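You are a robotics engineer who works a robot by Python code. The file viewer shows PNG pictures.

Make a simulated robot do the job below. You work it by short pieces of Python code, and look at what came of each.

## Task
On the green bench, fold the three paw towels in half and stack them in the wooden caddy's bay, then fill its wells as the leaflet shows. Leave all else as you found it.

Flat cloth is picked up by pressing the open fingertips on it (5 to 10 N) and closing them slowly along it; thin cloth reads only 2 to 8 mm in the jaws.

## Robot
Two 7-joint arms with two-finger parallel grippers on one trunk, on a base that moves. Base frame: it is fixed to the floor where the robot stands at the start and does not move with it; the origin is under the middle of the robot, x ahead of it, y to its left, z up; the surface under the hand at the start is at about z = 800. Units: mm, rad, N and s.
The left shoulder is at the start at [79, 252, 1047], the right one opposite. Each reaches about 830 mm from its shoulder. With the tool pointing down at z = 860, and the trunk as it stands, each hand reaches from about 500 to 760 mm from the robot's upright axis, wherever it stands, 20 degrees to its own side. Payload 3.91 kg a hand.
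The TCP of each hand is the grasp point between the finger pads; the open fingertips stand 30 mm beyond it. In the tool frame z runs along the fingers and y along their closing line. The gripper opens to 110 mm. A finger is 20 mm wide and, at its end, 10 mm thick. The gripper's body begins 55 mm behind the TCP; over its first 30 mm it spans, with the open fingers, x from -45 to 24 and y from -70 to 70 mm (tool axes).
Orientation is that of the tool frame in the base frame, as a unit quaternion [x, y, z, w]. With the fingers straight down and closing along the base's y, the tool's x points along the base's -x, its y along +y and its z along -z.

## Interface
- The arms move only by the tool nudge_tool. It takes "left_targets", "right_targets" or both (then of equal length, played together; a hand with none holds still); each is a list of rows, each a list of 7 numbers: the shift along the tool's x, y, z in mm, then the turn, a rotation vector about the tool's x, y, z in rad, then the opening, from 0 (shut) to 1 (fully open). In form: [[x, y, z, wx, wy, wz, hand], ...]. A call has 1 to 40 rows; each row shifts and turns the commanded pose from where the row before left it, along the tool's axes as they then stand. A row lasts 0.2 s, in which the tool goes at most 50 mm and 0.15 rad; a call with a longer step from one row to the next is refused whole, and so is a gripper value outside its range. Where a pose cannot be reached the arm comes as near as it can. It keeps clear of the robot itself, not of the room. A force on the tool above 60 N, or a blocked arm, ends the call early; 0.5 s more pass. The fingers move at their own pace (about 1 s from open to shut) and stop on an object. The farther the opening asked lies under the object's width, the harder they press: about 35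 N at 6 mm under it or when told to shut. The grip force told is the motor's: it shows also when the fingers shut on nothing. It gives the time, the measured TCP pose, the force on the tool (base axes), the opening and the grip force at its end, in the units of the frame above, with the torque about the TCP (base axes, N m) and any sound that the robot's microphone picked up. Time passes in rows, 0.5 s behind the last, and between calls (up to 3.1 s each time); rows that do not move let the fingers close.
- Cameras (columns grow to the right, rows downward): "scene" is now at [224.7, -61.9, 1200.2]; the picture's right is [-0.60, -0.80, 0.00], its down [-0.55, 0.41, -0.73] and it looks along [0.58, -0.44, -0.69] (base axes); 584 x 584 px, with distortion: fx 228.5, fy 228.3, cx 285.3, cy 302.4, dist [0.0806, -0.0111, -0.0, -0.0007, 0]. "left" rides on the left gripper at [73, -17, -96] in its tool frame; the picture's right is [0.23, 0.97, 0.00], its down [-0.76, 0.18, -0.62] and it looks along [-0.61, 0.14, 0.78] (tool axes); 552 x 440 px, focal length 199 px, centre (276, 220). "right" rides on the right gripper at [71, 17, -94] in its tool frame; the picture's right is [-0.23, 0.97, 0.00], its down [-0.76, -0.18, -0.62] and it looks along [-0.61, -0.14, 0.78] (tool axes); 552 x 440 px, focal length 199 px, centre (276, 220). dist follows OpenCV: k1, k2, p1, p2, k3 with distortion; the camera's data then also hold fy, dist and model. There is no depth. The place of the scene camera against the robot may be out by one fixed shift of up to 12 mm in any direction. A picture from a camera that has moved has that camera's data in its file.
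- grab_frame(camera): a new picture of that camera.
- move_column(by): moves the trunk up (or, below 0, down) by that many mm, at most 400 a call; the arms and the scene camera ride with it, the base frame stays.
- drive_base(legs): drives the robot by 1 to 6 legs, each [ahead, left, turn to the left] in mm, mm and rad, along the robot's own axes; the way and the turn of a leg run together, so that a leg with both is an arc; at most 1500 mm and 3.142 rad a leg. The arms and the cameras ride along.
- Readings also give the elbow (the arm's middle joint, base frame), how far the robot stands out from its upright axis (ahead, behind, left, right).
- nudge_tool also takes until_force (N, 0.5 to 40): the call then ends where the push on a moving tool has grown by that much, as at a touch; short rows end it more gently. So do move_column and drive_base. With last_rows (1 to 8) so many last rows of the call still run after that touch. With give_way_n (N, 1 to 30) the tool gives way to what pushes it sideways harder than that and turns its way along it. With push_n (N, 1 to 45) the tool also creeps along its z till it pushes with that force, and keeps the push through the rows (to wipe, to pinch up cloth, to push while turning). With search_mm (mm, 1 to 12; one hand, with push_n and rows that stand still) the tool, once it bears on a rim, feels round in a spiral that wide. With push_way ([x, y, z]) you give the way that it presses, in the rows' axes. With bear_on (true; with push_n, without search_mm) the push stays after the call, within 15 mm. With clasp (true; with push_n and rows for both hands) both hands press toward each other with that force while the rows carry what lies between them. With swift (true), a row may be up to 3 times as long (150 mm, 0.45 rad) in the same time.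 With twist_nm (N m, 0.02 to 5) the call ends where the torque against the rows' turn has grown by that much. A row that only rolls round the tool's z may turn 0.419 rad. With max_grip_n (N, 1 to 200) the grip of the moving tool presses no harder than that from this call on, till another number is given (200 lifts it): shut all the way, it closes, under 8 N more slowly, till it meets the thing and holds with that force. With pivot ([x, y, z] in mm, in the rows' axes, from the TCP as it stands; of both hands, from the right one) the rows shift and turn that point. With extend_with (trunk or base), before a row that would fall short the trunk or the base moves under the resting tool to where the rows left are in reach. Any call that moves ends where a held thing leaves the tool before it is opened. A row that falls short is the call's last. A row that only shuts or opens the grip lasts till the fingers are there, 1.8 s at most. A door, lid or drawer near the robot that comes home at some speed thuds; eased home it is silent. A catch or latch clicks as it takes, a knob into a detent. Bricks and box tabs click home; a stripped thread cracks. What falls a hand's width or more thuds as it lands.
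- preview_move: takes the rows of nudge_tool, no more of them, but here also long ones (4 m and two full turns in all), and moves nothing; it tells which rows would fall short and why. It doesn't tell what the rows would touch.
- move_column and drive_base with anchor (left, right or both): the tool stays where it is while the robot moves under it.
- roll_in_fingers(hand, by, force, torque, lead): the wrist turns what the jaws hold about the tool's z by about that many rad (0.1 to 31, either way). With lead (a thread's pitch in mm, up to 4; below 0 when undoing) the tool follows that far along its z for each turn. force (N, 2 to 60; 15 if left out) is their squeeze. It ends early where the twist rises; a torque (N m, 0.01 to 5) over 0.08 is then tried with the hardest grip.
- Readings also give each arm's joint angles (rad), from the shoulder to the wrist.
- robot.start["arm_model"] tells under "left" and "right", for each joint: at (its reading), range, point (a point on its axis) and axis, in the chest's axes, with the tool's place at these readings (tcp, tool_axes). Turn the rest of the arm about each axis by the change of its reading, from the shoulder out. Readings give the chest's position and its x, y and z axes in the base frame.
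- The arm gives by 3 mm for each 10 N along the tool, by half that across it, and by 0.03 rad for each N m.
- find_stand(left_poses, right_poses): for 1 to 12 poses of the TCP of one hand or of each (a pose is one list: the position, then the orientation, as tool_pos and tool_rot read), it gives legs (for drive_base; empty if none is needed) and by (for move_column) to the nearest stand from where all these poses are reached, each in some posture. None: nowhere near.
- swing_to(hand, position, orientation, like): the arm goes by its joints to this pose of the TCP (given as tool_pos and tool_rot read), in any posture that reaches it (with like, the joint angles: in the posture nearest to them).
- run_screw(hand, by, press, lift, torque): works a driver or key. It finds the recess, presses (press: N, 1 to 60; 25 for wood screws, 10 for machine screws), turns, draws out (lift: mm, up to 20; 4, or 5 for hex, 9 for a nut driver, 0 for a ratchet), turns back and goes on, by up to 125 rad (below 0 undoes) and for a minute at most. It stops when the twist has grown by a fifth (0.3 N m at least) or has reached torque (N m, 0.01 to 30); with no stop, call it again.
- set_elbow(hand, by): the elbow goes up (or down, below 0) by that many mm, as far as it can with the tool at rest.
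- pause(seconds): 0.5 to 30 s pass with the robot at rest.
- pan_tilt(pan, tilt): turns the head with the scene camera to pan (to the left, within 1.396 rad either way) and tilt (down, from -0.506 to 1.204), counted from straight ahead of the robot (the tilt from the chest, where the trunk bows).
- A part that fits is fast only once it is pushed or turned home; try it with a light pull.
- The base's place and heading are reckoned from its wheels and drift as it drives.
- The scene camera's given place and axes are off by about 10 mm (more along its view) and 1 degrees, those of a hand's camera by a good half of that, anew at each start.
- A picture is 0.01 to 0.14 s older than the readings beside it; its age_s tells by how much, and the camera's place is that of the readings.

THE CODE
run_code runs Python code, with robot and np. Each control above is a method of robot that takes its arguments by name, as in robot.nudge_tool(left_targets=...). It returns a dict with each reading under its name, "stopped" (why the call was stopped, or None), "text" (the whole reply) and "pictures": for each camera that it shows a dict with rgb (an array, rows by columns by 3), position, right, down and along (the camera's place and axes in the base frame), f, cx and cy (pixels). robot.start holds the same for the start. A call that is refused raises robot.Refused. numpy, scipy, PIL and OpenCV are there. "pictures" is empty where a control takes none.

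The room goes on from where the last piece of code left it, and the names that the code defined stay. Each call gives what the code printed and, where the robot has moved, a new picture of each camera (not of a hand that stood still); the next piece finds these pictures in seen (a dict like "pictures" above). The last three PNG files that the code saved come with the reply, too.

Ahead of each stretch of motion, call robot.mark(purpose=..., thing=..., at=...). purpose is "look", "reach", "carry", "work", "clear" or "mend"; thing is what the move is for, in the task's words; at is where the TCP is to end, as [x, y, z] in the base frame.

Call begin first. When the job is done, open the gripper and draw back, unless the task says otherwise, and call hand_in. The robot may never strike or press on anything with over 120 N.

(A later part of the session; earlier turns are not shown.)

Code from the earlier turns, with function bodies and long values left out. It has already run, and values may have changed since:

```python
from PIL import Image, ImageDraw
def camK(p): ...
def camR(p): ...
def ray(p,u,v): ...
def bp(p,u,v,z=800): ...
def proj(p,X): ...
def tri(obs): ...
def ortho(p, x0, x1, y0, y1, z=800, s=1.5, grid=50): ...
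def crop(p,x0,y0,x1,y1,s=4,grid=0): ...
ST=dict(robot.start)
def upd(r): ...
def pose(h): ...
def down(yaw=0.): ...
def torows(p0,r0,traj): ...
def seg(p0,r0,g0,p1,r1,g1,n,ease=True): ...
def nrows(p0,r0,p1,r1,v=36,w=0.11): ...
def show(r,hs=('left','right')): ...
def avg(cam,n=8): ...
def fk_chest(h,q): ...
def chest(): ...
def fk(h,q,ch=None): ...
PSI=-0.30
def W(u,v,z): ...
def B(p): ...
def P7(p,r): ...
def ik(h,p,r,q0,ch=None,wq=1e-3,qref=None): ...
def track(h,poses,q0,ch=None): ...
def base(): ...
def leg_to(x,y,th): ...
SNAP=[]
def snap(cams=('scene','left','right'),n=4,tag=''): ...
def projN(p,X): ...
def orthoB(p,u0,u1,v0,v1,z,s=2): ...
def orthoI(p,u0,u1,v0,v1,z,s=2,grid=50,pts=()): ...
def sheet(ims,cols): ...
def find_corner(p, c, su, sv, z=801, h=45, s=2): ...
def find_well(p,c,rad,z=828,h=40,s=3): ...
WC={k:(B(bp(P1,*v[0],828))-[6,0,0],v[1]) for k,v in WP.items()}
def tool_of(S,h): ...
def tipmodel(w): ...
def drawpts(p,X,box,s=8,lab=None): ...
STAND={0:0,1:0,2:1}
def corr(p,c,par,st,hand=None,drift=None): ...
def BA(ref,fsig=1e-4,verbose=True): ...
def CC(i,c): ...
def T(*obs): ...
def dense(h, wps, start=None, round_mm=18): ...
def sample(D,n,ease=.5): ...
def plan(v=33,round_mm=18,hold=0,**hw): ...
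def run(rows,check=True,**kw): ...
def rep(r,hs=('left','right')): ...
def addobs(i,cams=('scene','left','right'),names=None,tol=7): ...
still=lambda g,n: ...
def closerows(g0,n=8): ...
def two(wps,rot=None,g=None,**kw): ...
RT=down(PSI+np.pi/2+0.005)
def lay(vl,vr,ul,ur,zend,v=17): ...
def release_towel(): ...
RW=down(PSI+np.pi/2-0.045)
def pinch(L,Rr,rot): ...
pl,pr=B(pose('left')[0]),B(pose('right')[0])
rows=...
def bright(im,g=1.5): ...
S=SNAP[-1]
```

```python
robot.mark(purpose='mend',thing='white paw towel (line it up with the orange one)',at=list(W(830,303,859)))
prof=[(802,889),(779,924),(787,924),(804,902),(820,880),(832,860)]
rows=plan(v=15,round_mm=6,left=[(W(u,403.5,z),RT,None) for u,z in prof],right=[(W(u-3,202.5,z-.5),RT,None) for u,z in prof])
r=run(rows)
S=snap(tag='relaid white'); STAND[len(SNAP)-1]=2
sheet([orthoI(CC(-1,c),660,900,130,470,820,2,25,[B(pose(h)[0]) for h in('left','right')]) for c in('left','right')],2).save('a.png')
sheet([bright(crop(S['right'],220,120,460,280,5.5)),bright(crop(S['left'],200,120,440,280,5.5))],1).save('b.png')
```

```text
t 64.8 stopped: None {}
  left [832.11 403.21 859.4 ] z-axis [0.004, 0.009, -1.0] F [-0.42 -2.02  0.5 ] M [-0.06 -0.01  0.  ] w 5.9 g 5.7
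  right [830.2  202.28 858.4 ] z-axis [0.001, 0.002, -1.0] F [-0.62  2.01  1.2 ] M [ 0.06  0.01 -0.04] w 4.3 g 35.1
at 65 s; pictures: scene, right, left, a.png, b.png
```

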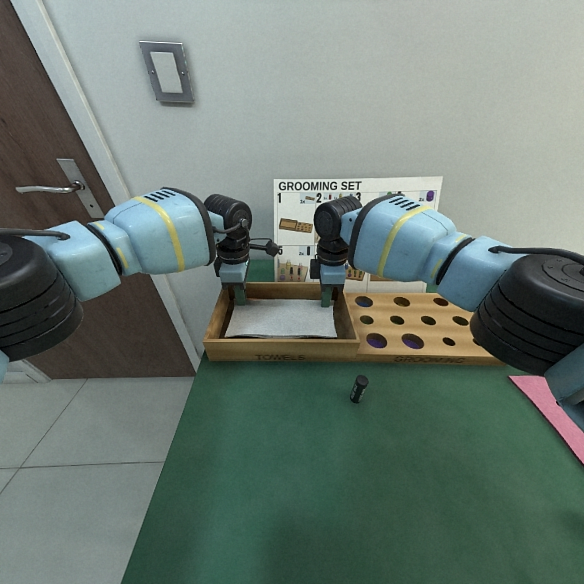

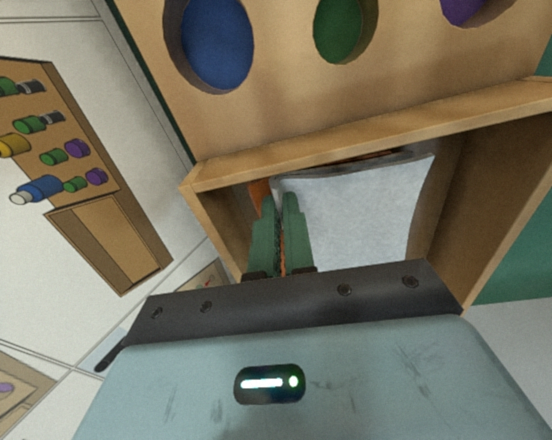

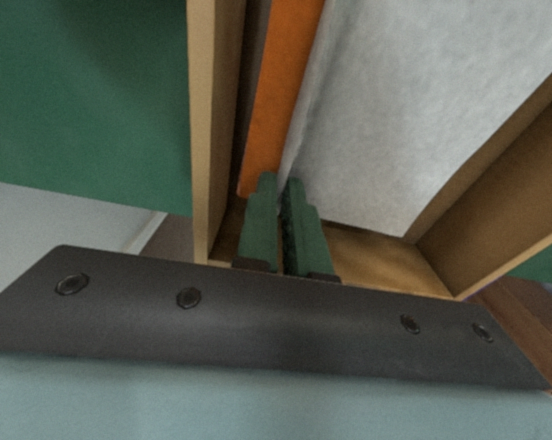

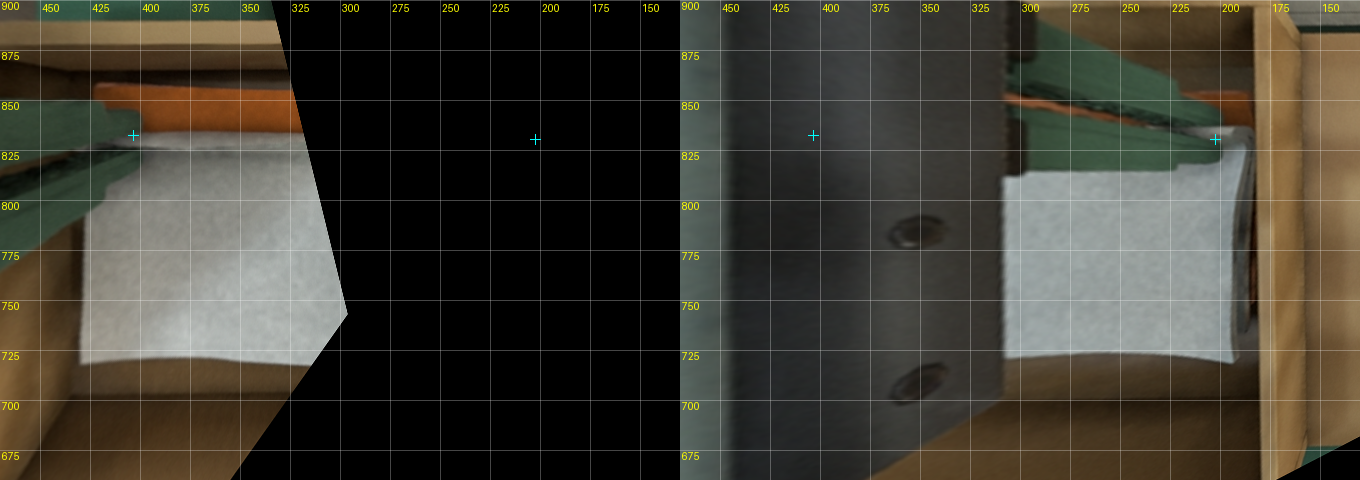

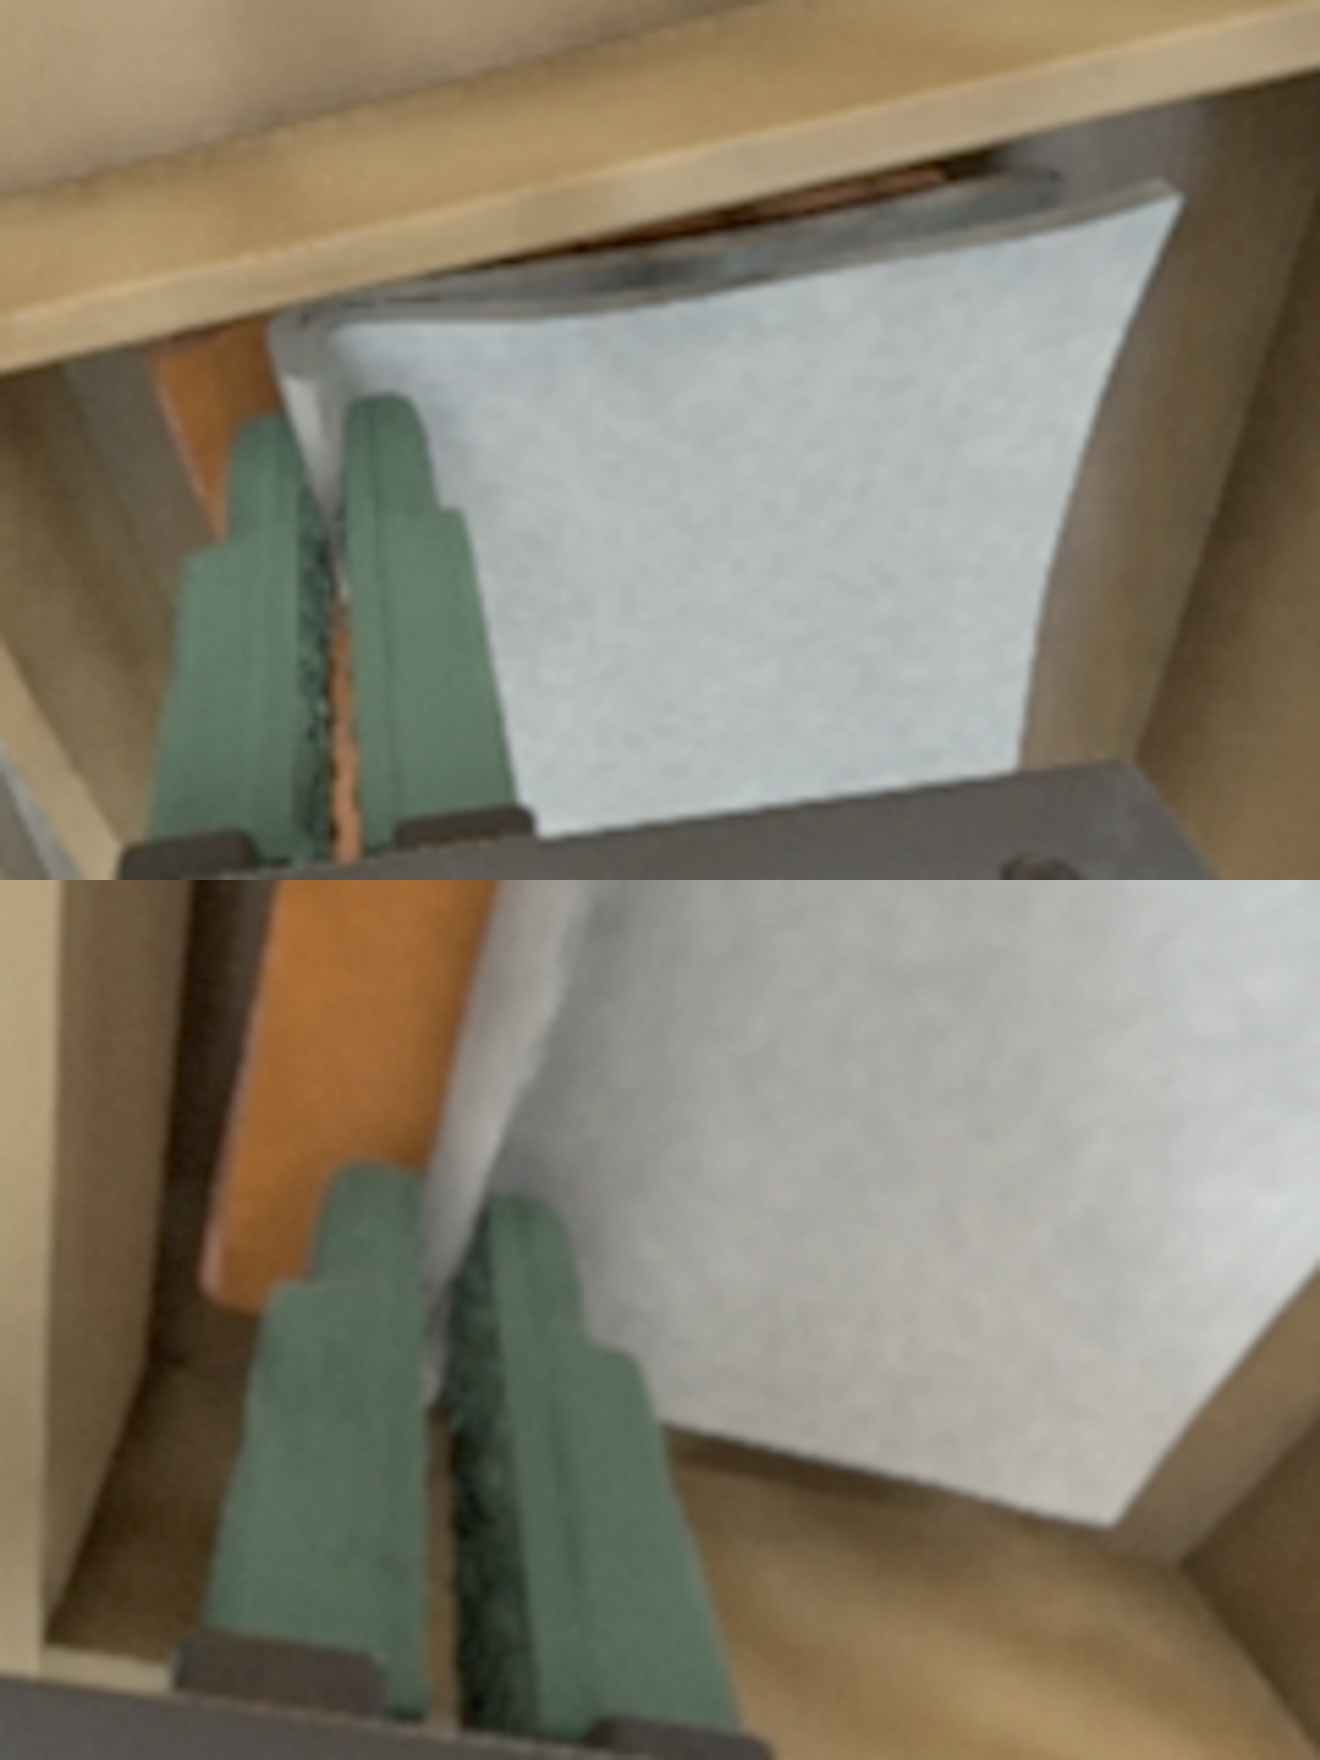

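```python
def release_towel(prof):
    rows={}
    for h in('left','right'):
        p,r_=pose(h); b=B(p)
        rows[h+'_targets']=torows(p,r_,[(W(b[0]+a,b[1],b[2]+z),RT,g) for a,z,g in prof])
    return rows
robot.mark(purpose='clear',thing='white paw towel',at=list(W(700,302,985)))
r=run(release_towel(((0,3,0),(1,4,.10),(2,4,.15),(3,5,.15),(3,6,.15),(3,13,.15),(3,29,.15),(1,52,.15),(-10,76,.2),(-35,98,.3),(-70,112,.35),(-105,120,.4),(-130,123,.4))))
S=snap(tag='released white'); STAND[len(SNAP)-1]=2
sheet([orthoI(CC(-1,c),660,900,130,470,822,2,25) for c in('left','right','scene')],2).save('a.png')
```

```text
t 72.7 stopped: None {}
  left [702.49 404.67 982.2 ] z-axis [0.004, -0.001, -1.0] F [0.  0.  0.1] M [-0.01  0.01  0.  ] w 44.1 g 0.0
  right [699.53 201.73 981.  ] z-axis [0.006, -0.002, -1.0] F [-0.06  0.19 -0.3 ] M [-0.02  0.    0.  ] w 44.5 g 0.1
at 73 s; pictures: scene, right, left, a.png
```

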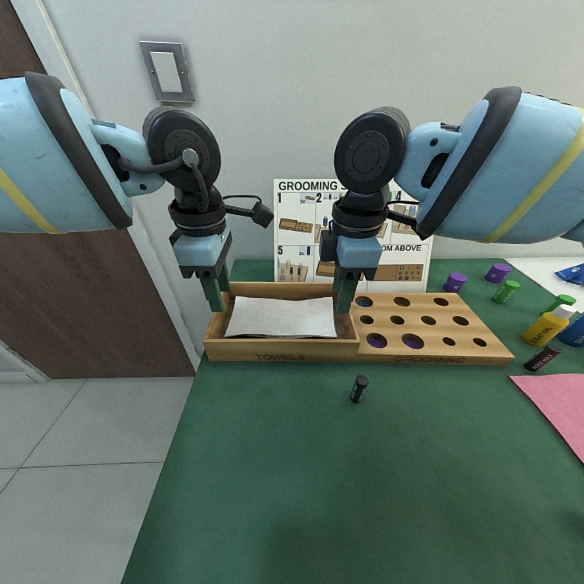

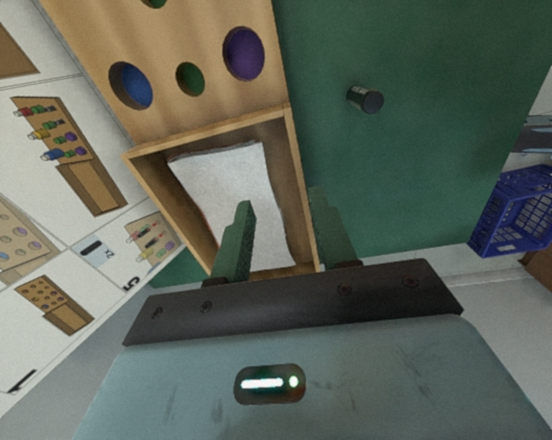

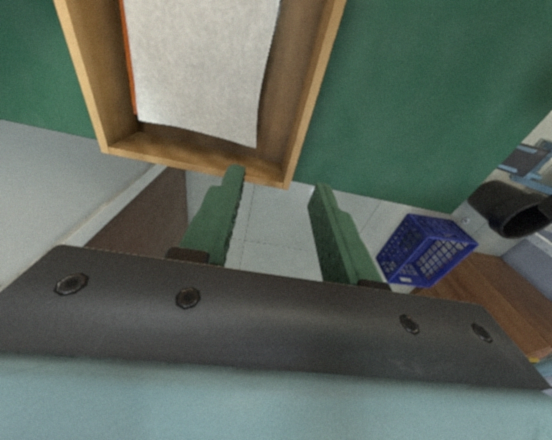

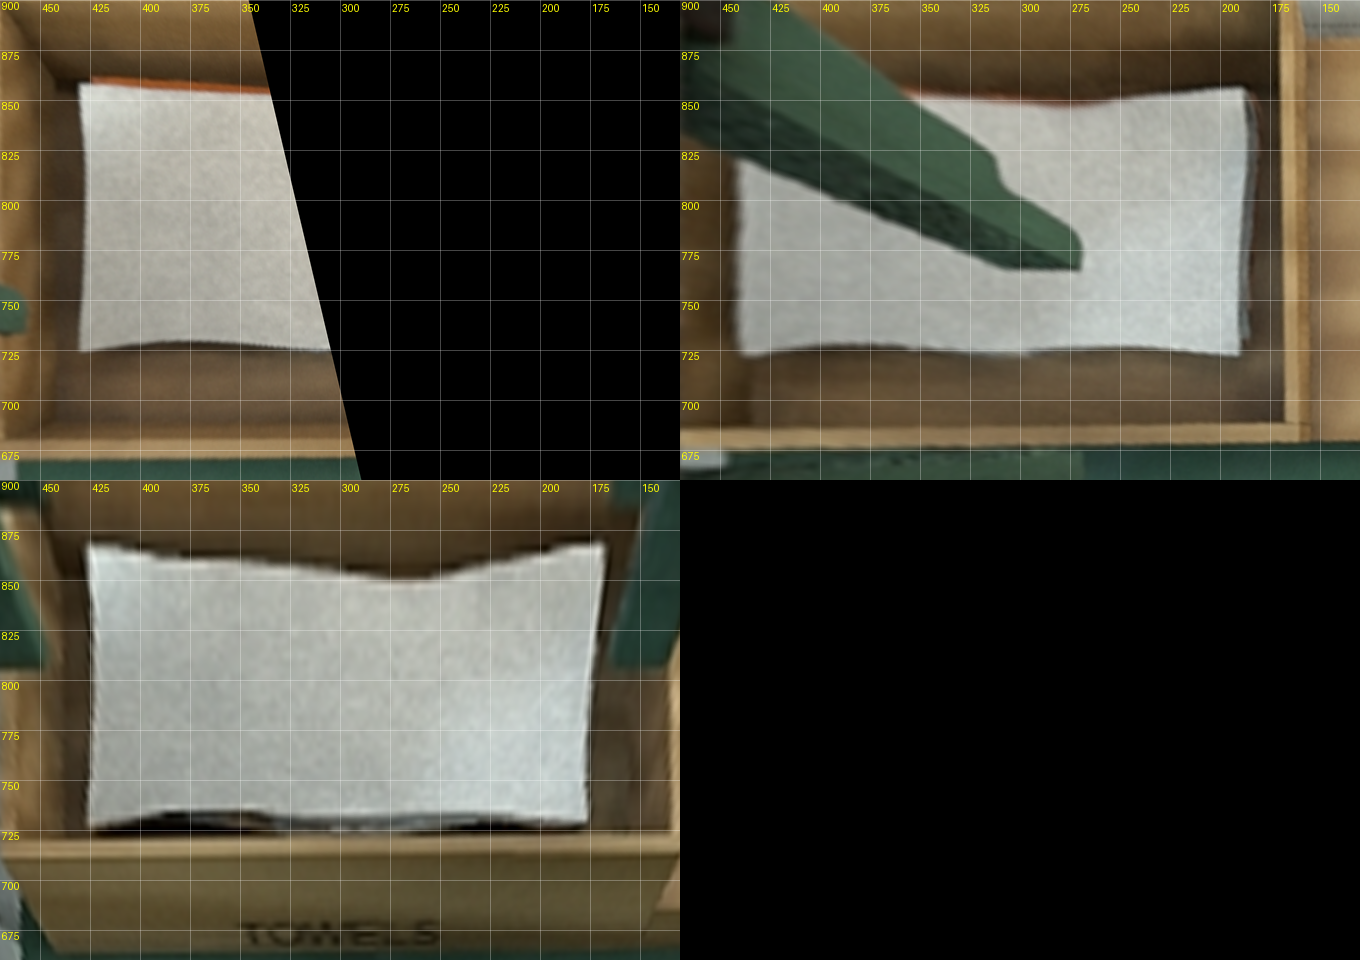

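```python
robot.mark(purpose='reach',thing='pink paw towel',at=list(W(537,-262,832)))
t=W(100,-220,0); r=upd(robot.drive_base(legs=[leg_to(t[0],t[1],-0.30)])); rep(r); print(B([*base()[:2],0]),base()[2])
S=snap(tag='at pink'); STAND[len(SNAP)-1]=3; iP=len(SNAP)-1
sheet([orthoI(CC(-1,c),380,700,-420,-90,803,2,25) for c in('left','right','scene')],2).save('a.png')
```

```text
t 78.0 stopped: None {}
  left [ 645.33 -104.25  982.3 ] z-axis [0.0, 0.0, -1.0] F [-0.03  0.1   0.  ] M [-0.01 -0.    0.  ] w 44.1 g 0.0
  right [ 644.97 -307.12  981.5 ] z-axis [0.003, -0.002, -1.0] F [-0.04 -0.22  0.  ] M [ 0.03 -0.01  0.  ] w 44.5 g 0.0
[ 103.14 -234.6     0.  ] -0.287
at 78 s; pictures: scene, right, left, a.png
```

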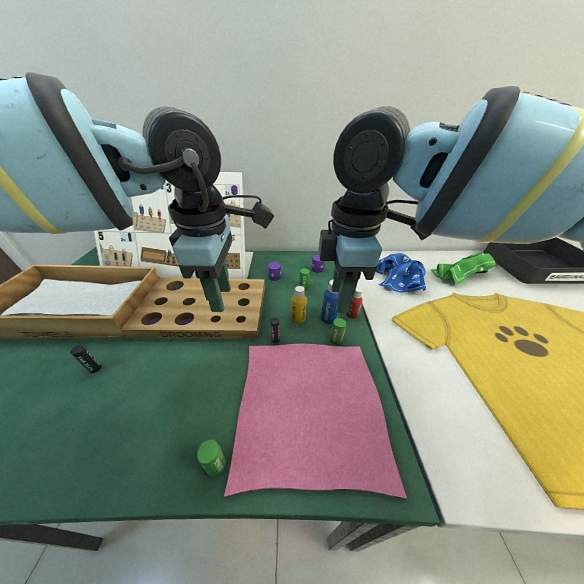

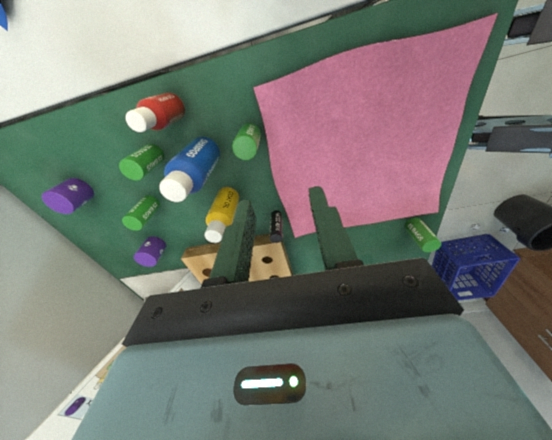

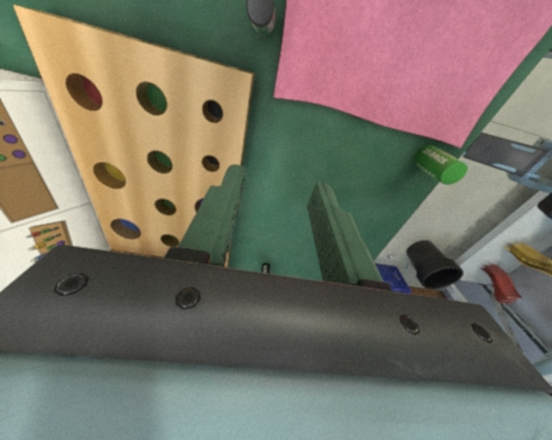

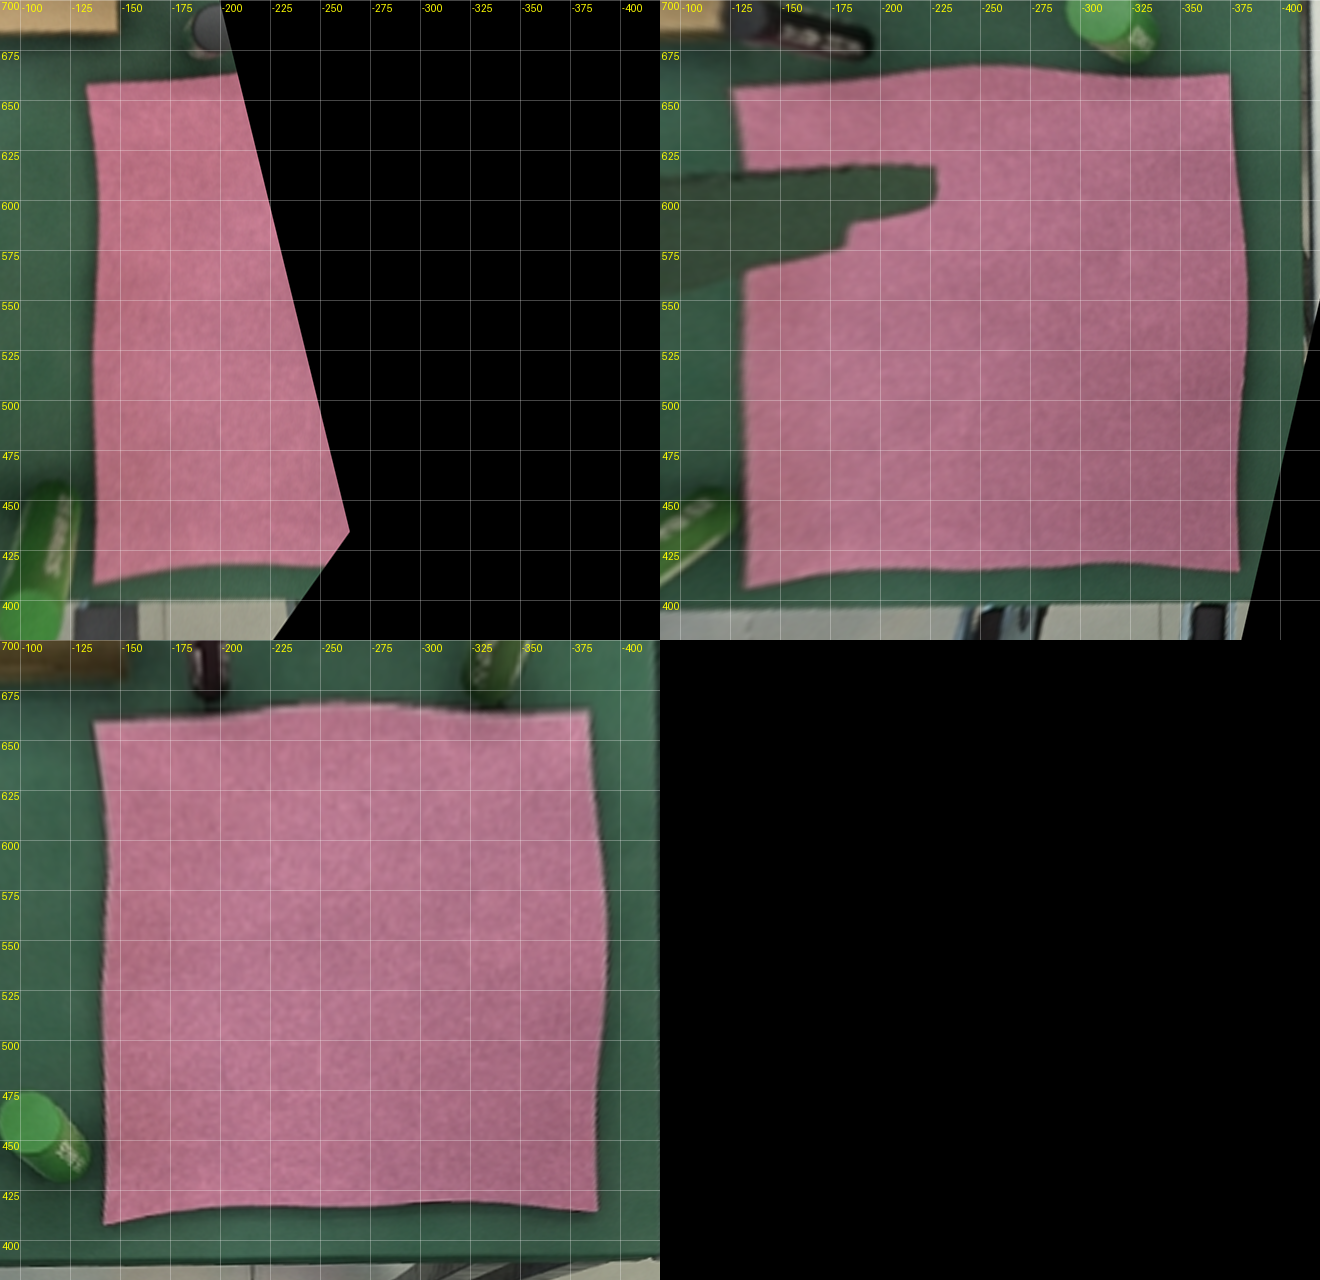

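```python
addobs(iP,names=['Pnl','Pnr','Pfl','Pfr']+list(WC),tol=14)
RP=down(PSI+np.pi/2+0.025)
rows=plan(left=[(W(550,-152,915),RP,.4),(W(533.5,-159,880),RP,.4),(W(533.5,-159,848),RP,.4)],right=[(W(551,-354,915),RP,.4),(W(535,-361,880),RP,.4),(W(535,-361,848),RP,.4)])
r=run(rows); S=snap(tag='pre pink'); STAND[len(SNAP)-1]=3
sheet([orthoI(CC(-1,c),380,700,-420,-90,803,2,25,[B(pose(h)[0]) for h in('left','right')]) for c in('left','right')],2).save('a.png')
```

```text
17 scene Pnl [-0.34 -0.9 ] 
17 scene Pnr [-0.01 -0.78] 
17 scene Pfl [-0.64 -0.71] 
17 scene Pfr [-0.67 -0.25] 
17 scene b [-0.11 -0.67] 
17 scene r [-0.29 -0.71] 
17 scene g1 [ 0.12 -0.09] 
17 scene g2 [ 0.14 -0.22] 
17 scene g4 [-0.28 -0.47] 
17 scene p1 [0.25 0.15] 
17 scene p2 [ 0.26 -0.3 ] 
17 scene k1 [ 0.05 -0.63] 
17 scene k2 [ 0.16 -0.66] 
17 left Pnl [-0.21  3.97] 
17 left Pfl [-1.95  3.15] 
17 left b [1.41 5.21] 
17 left y [0.4  3.92] 
17 left r [-0.7   2.89] 
17 left g2 [0.53 4.62] 
17 left g3 [-0.37  3.39] 
17 left g4 [-0.84  3.04] 
17 left k1 [-0.76  3.2 ] 
17 left k2 [-0.84  2.83] 
17 right Pnl [-1.98  8.2 ] 
17 right Pnr [-1.17  7.6 ] 
17 right Pfl [-3.7  10.52] 
17 right Pfr [-1.78  9.03] 
17 right k2 [-2.97  9.44] 
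t 79.7 stopped: None {}
  left [ 532.7 -159.4  847.5] z-axis [-0.001, -0.002, -1.0] F [-0.48 -0.15 -0.2 ] M [ 0.02 -0.06  0.  ] w 44.1 g 0.0
  right [ 534.33 -360.6   848.4 ] z-axis [-0.004, -0.002, -1.0] F [-0.19 -0.06 -0.1 ] M [ 0.02 -0.02  0.  ] w 44.5 g 0.0
at 80 s; pictures: scene, right, left, a.png
```

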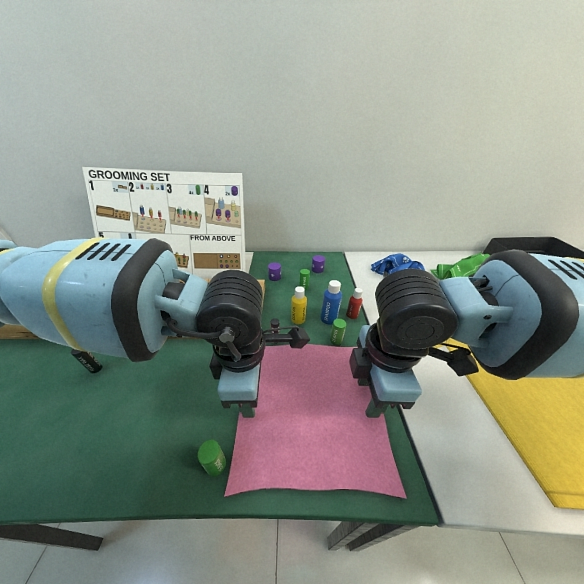

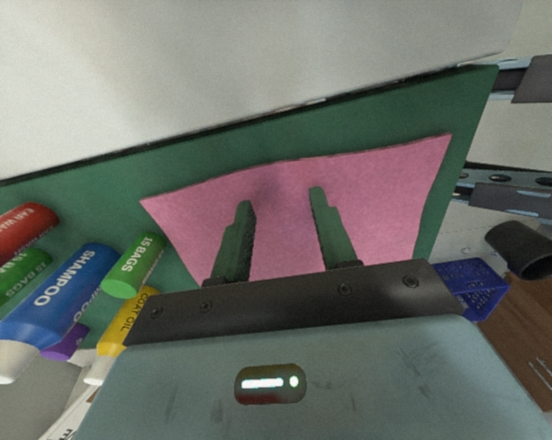

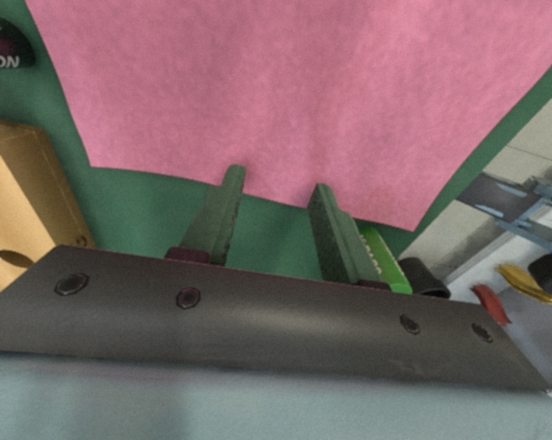

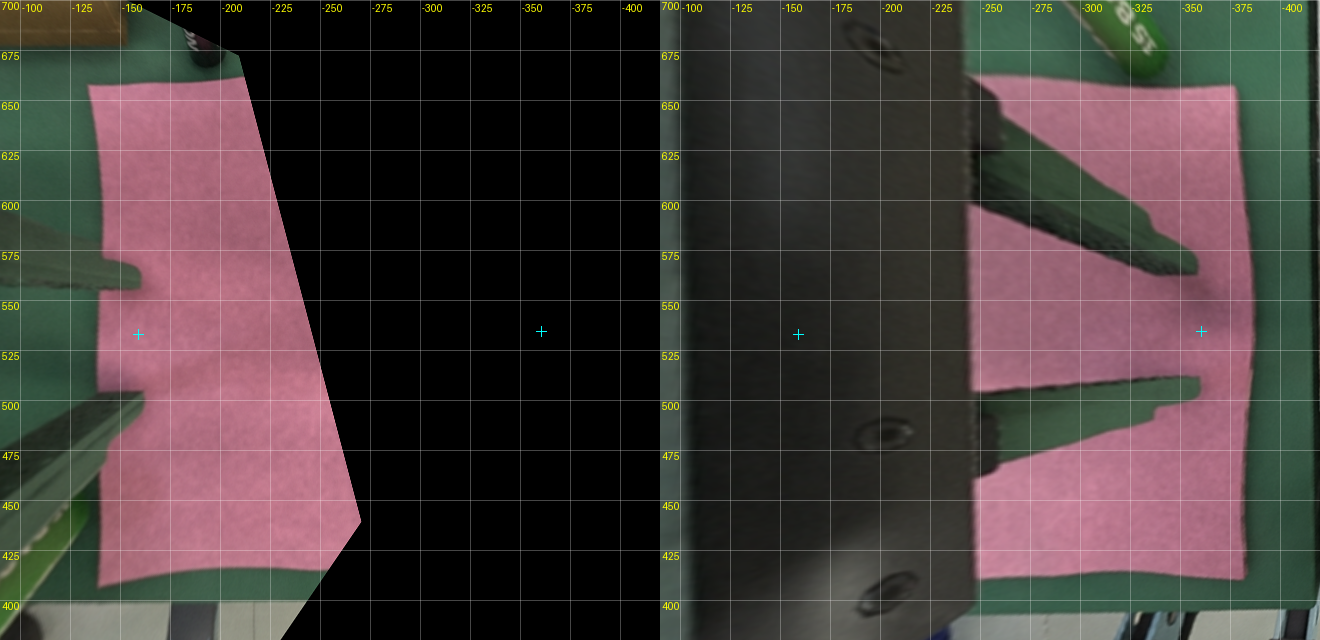

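```python
def pinch(L,Rr,rot):
    rows=plan(v=6,left=[(W(*L,840),rot,None),(W(*L,829),rot,None)],right=[(W(*Rr,840),rot,None),(W(*Rr,828),rot,None)],round_mm=4)
    run(rows,until_force=3)
    seq=[.325,.25,.175,.10,0,0]
    rw=still(.4,4)+[[0,0,0,0,0,0,x] for x in seq]
    r=run(dict(left_targets=rw,right_targets=rw),check=False,push_n=7)
    for _ in range(3):
        if not r['stopped'] or 'left the tool' not in r['stopped']: break
        g=min(ST['left_width'],ST['right_width'])/110
        rw=still(g,2)+[[0,0,0,0,0,0,x] for x in seq if x<max(g-.035,.001)]
        r=run(dict(left_targets=rw,right_targets=rw),check=False,push_n=7)
    return r
r=pinch((532,-161),(531.5,-364.5),down(PSI+np.pi/2+0.018))
S=snap(tag='pinched pink'); STAND[len(SNAP)-1]=3
sheet([orthoI(CC(-1,c),380,700,-420,-90,803,2,25,[B(pose(h)[0]) for h in('left','right')]) for c in('left','right')],2).save('a.png')
```

```text
t 81.3 stopped: stopped in row 4 (left hand): the force on the tool changed by as much as was asked; the commanded pose now lies on the row's line, as far along as the tool got {}
  left [ 533.18 -160.61  834.1 ] z-axis [-0.001, -0.002, -1.0] F [0.13 0.25 1.8 ] M [-0.   -0.03 -0.01] w 44.1 g 0.1
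  right [ 531.56 -364.18  833.  ] z-axis [0.004, -0.001, -1.0] F [-0.13 -0.25  2.2 ] M [-0.   -0.02  0.  ] w 44.5 g 0.0
t 88.6 stopped: None {}
  left [ 532.6  -160.79  832.8 ] z-axis [0.006, 0.001, -1.0] F [-0.74  0.71  6.5 ] M [0.   0.03 0.  ] w 8.6 g 4.4
  right [ 531.25 -363.85  831.9 ] z-axis [0.006, 0.001, -1.0] F [-1.76 -1.07  6.8 ] M [-0.01  0.05 -0.02] w 4.3 g 34.9
at 89 s; pictures: scene, right, left, a.png
```

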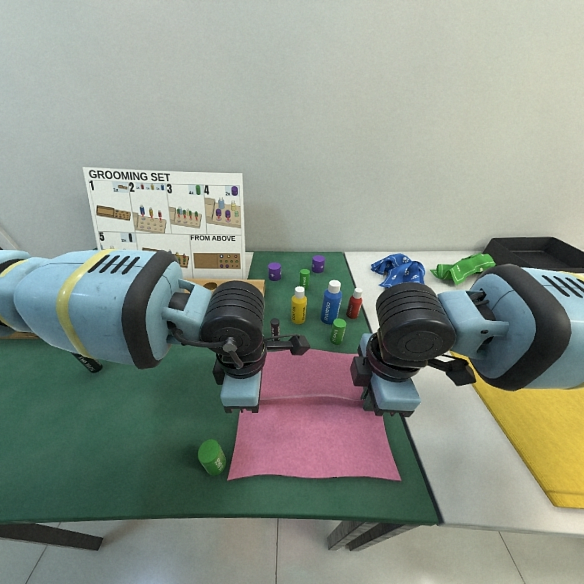

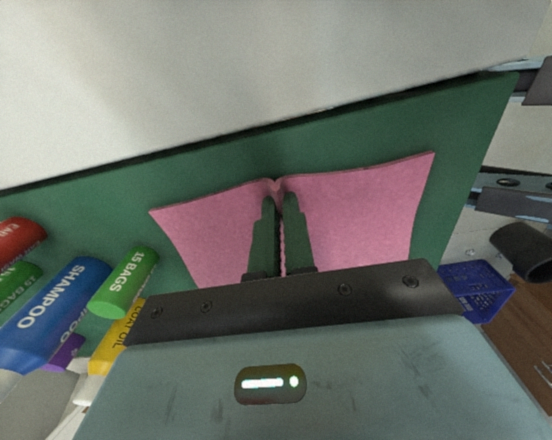

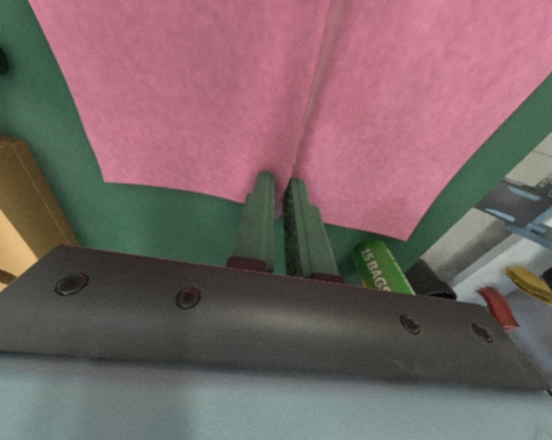

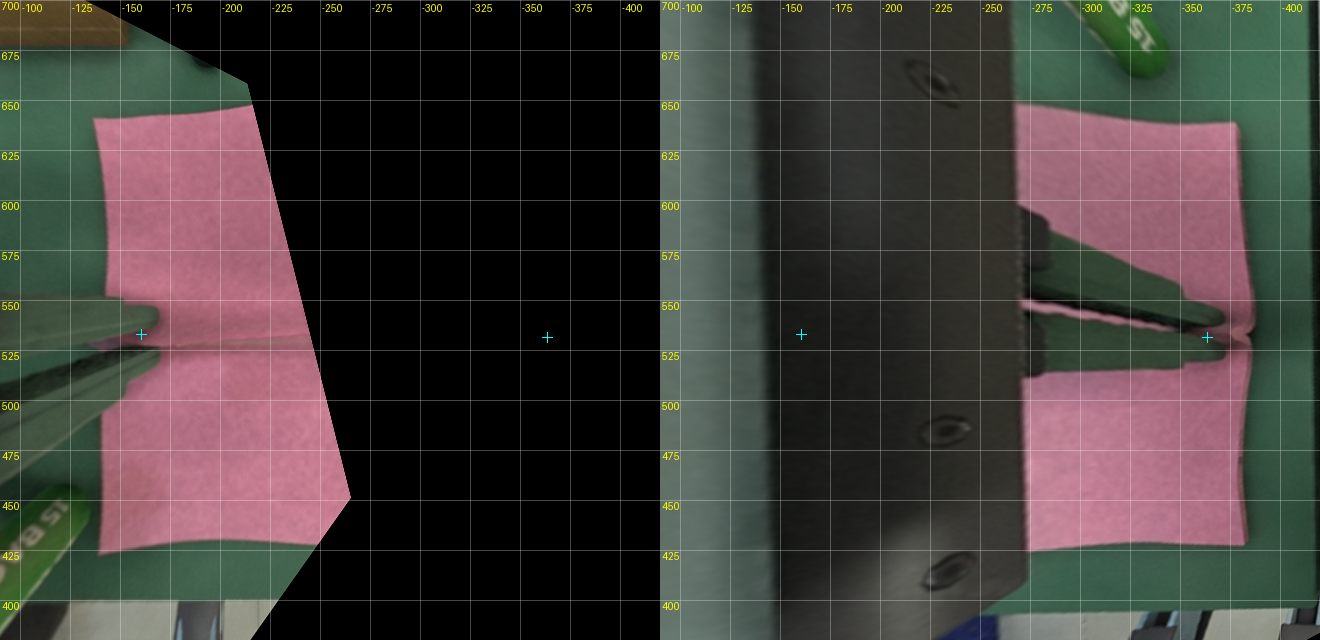

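```python
r=run(dict(left_targets=still(0,1)),check=False,max_grip_n=30); print(r['text'][:200])
```

```text
t 89.4 stopped: None {}
  left [ 533.02 -160.76  832.7 ] z-axis [0.003, -0.002, -1.0] F [ 0.92 -1.29  8.  ] M [-0.07  0.02  0.  ] w 4.3 g 35.0
time: 89.4
left_tool_pos: [461.7, -311.1, 832.7]
left_tool_rot: [-0.6, 0.8, -0.002, 0.0]
left_ft_force: [0.5, -1.5, 8.0]
left_mean force: [0.49, 0.48, 7.47]
left_moment: [-0.06, 0.04, 0.0]
left_width:
at 89 s; pictures: scene, left
```

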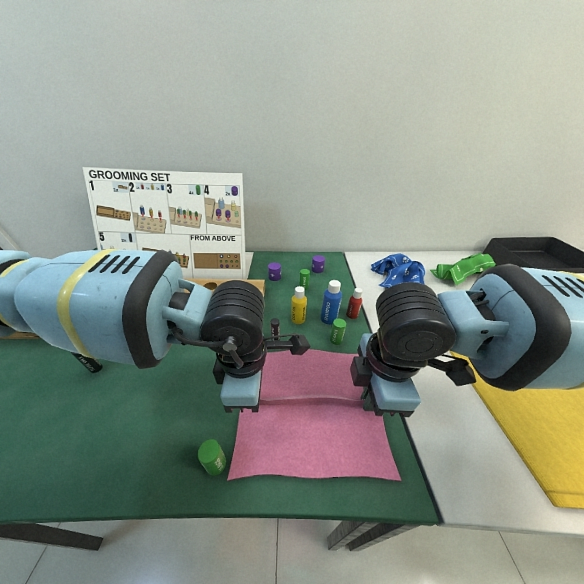

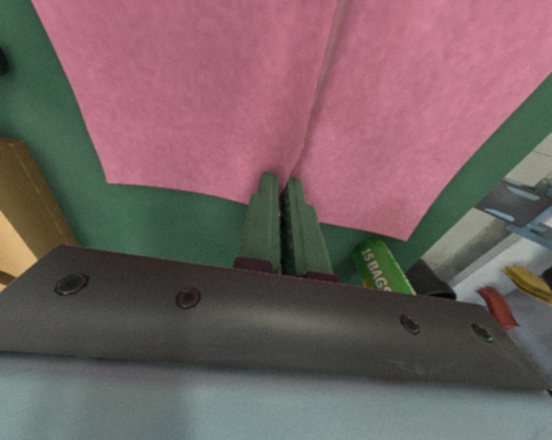

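```python
pl,pr=B(pose('left')[0]),B(pose('right')[0])
robot.mark(purpose='work',thing='pink paw towel (fold in half by lifting its middle line)',at=list(W(555,-265,1022)))
RP2=down(PSI+np.pi/2+0.018)
rows=plan(v=19,left=[(W(pl[0],pl[1]-5,860),RP2,0),(W(pl[0],pl[1]-5,975),RP2,0),(W(556,pl[1]-4,1024),RP2,0)],right=[(W(pr[0],pr[1]-4.5,859),RP2,0),(W(pr[0],pr[1]-4.5,974),RP2,0),(W(555.5,pr[1]-3,1023),RP2,0)])
r=run(rows,max_grip_n=200); S=snap(tag='lifted pink'); STAND[len(SNAP)-1]=3
```

```text
t 92.1 stopped: None {}
  left [ 555.7  -165.05 1020.9 ] z-axis [-0.002, 0.001, -1.0] F [ 0.03 -0.1  -0.2 ] M [-0.05  0.02 -0.03] w 4.3 g 35.1
  right [ 556.08 -366.96 1019.9 ] z-axis [-0.001, -0.002, -1.0] F [-0.15  0.16 -0.3 ] M [ 0.02 -0.04  0.01] w 4.3 g 34.9
at 93 s; pictures: scene, right, left
```

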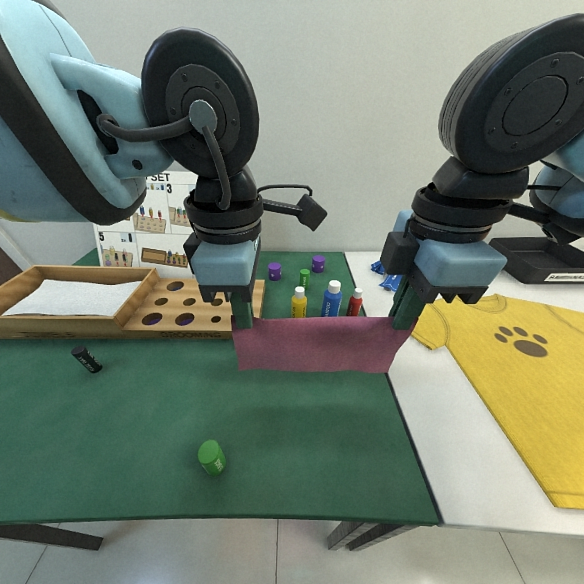

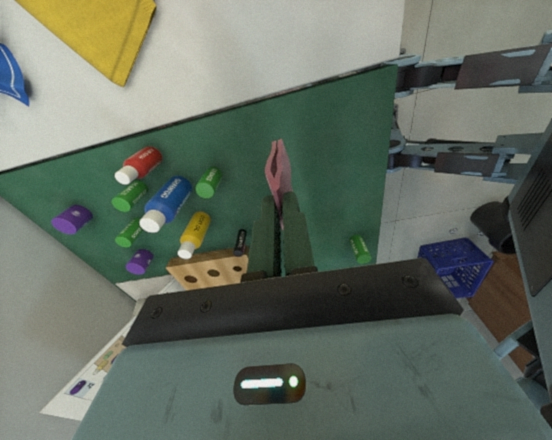

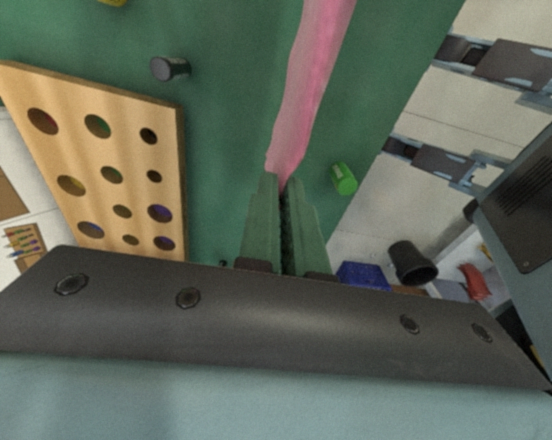

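```python
robot.mark(purpose='carry',thing='pink paw towel to the bay',at=list(W(830,303,866)))
t=W(155,255,0); r=upd(robot.drive_base(legs=[leg_to(t[0],t[1],-0.293)])); rep(r); print(B([*base()[:2],0]),base()[2])
S=snap(tag='at bay 2'); STAND[len(SNAP)-1]=4; iB=len(SNAP)-1
addobs(iB,names=list(WC),tol=16)
sheet([orthoI(CC(-1,c),600,920,60,480,864,1.6,50,[B(pose(h)[0]) for h in('left','right')]) for c in('left','right')]+[orthoI(CC(-1,c),600,920,60,480,824,1.6,50) for c in('left','right')],2).save('a.png')
```

```text
t 97.7 stopped: None {}
  left [ 614.31  307.68 1020.7 ] z-axis [-0.002, 0.001, -1.0] F [ 0.15 -0.48 -0.1 ] M [ 0.    0.03 -0.02] w 4.3 g 35.1
  right [ 612.92  105.75 1019.8 ] z-axis [-0.001, -0.002, -1.0] F [-0.22  0.04 -0.1 ] M [ 0.03 -0.04  0.03] w 4.3 g 34.6
[161.35 243.14   0.  ] -0.295
21 scene b [1.21 0.14] 
21 scene g4 [0.8  0.67] 
21 scene k1 [1.07 0.46] 
21 scene k2 [1.35 0.46] 
21 right b [-2.69  8.78] 
21 right y [-1.9   8.96] 
21 right g1 [-2.42  8.92] 
21 right g2 [-2.21  9.51] 
21 right g3 [-2.76  9.74] 
21 right p1 [-1.99  9.08] 
21 right p2 [-1.97  9.48] 
21 right k1 [-2.11  9.8 ]
at 98 s; pictures: scene, right, left, a.png
```

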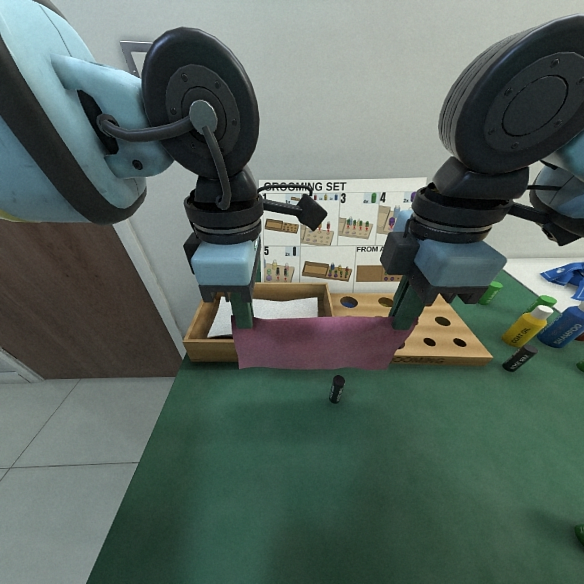

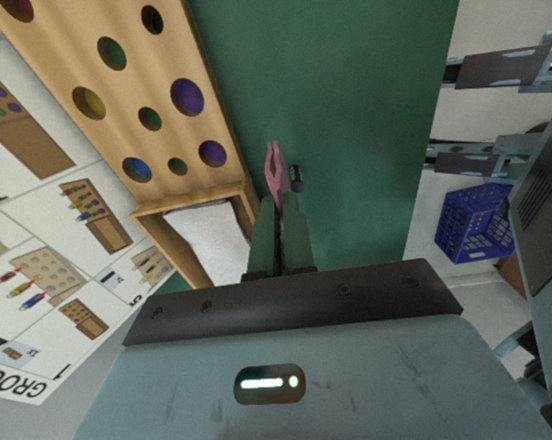

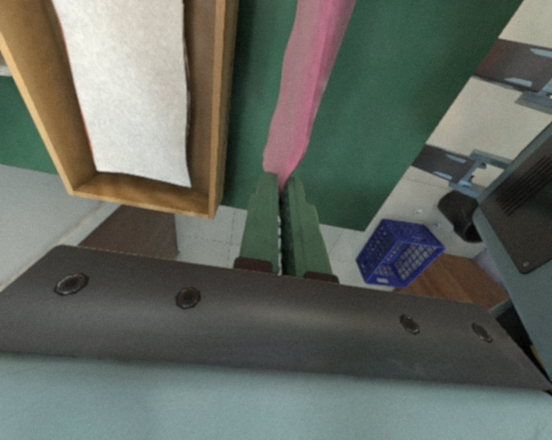

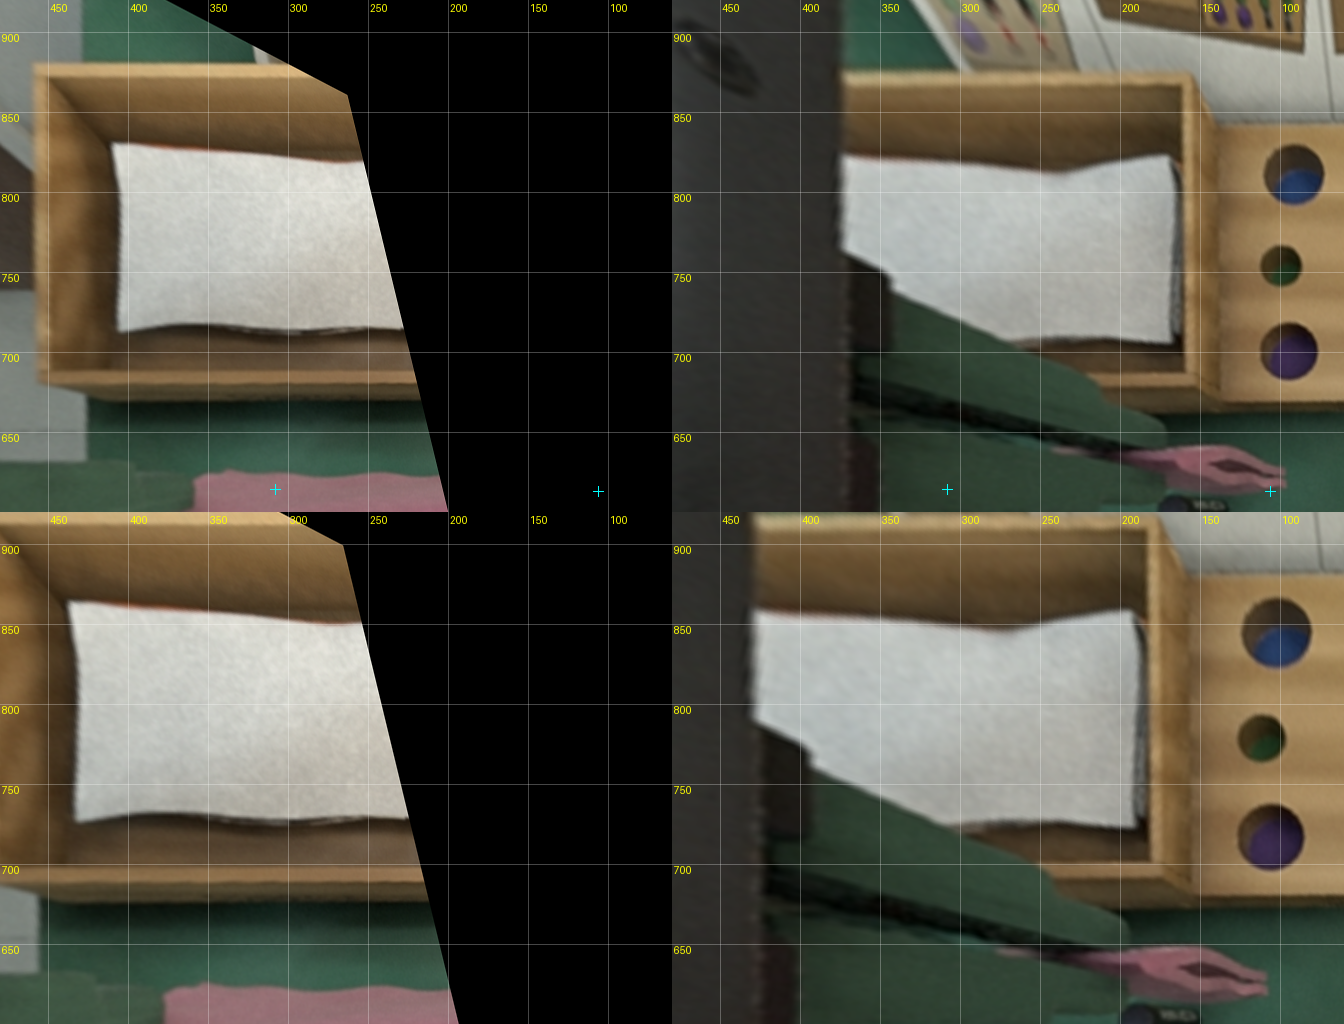

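```python
prof=[(655,405,1016),(698,405,1003),(724,405,966),(762,405,951),(789,405,931),(806,405,910),(821,405,888),(833,405,873)]
rows=plan(v=17,round_mm=9,left=[(W(u,v,z),RT,None) for u,v,z in prof],right=[(W(u-2.5,v-200.5,z-.5),RT,None) for u,v,z in prof])
print(len(rows['left_targets']))
r=run(rows)
S=snap(tag='laid pink'); STAND[len(SNAP)-1]=4
sheet([orthoI(CC(-1,c),660,900,130,470,832,2,25,[B(pose(h)[0]) for h in('left','right')]) for c in('left','right')],2).save('a.png')
sheet([bright(crop(S['right'],220,120,460,280,5.5)),bright(crop(S['left'],200,120,440,280,5.5))],1).save('b.png')
```

```text
21
t 103.0 stopped: None {}
  left [833.17 405.53 873.  ] z-axis [-0.004, -0.002, -1.0] F [-0.41 -1.38  0.2 ] M [-0.04  0.06 -0.02] w 4.3 g 34.1
  right [830.29 204.71 872.9 ] z-axis [-0.0, 0.003, -1.0] F [-0.44  1.43  0.3 ] M [0.01 0.06 0.02] w 4.3 g 35.3
at 103 s; pictures: scene, right, left, a.png, b.png
```

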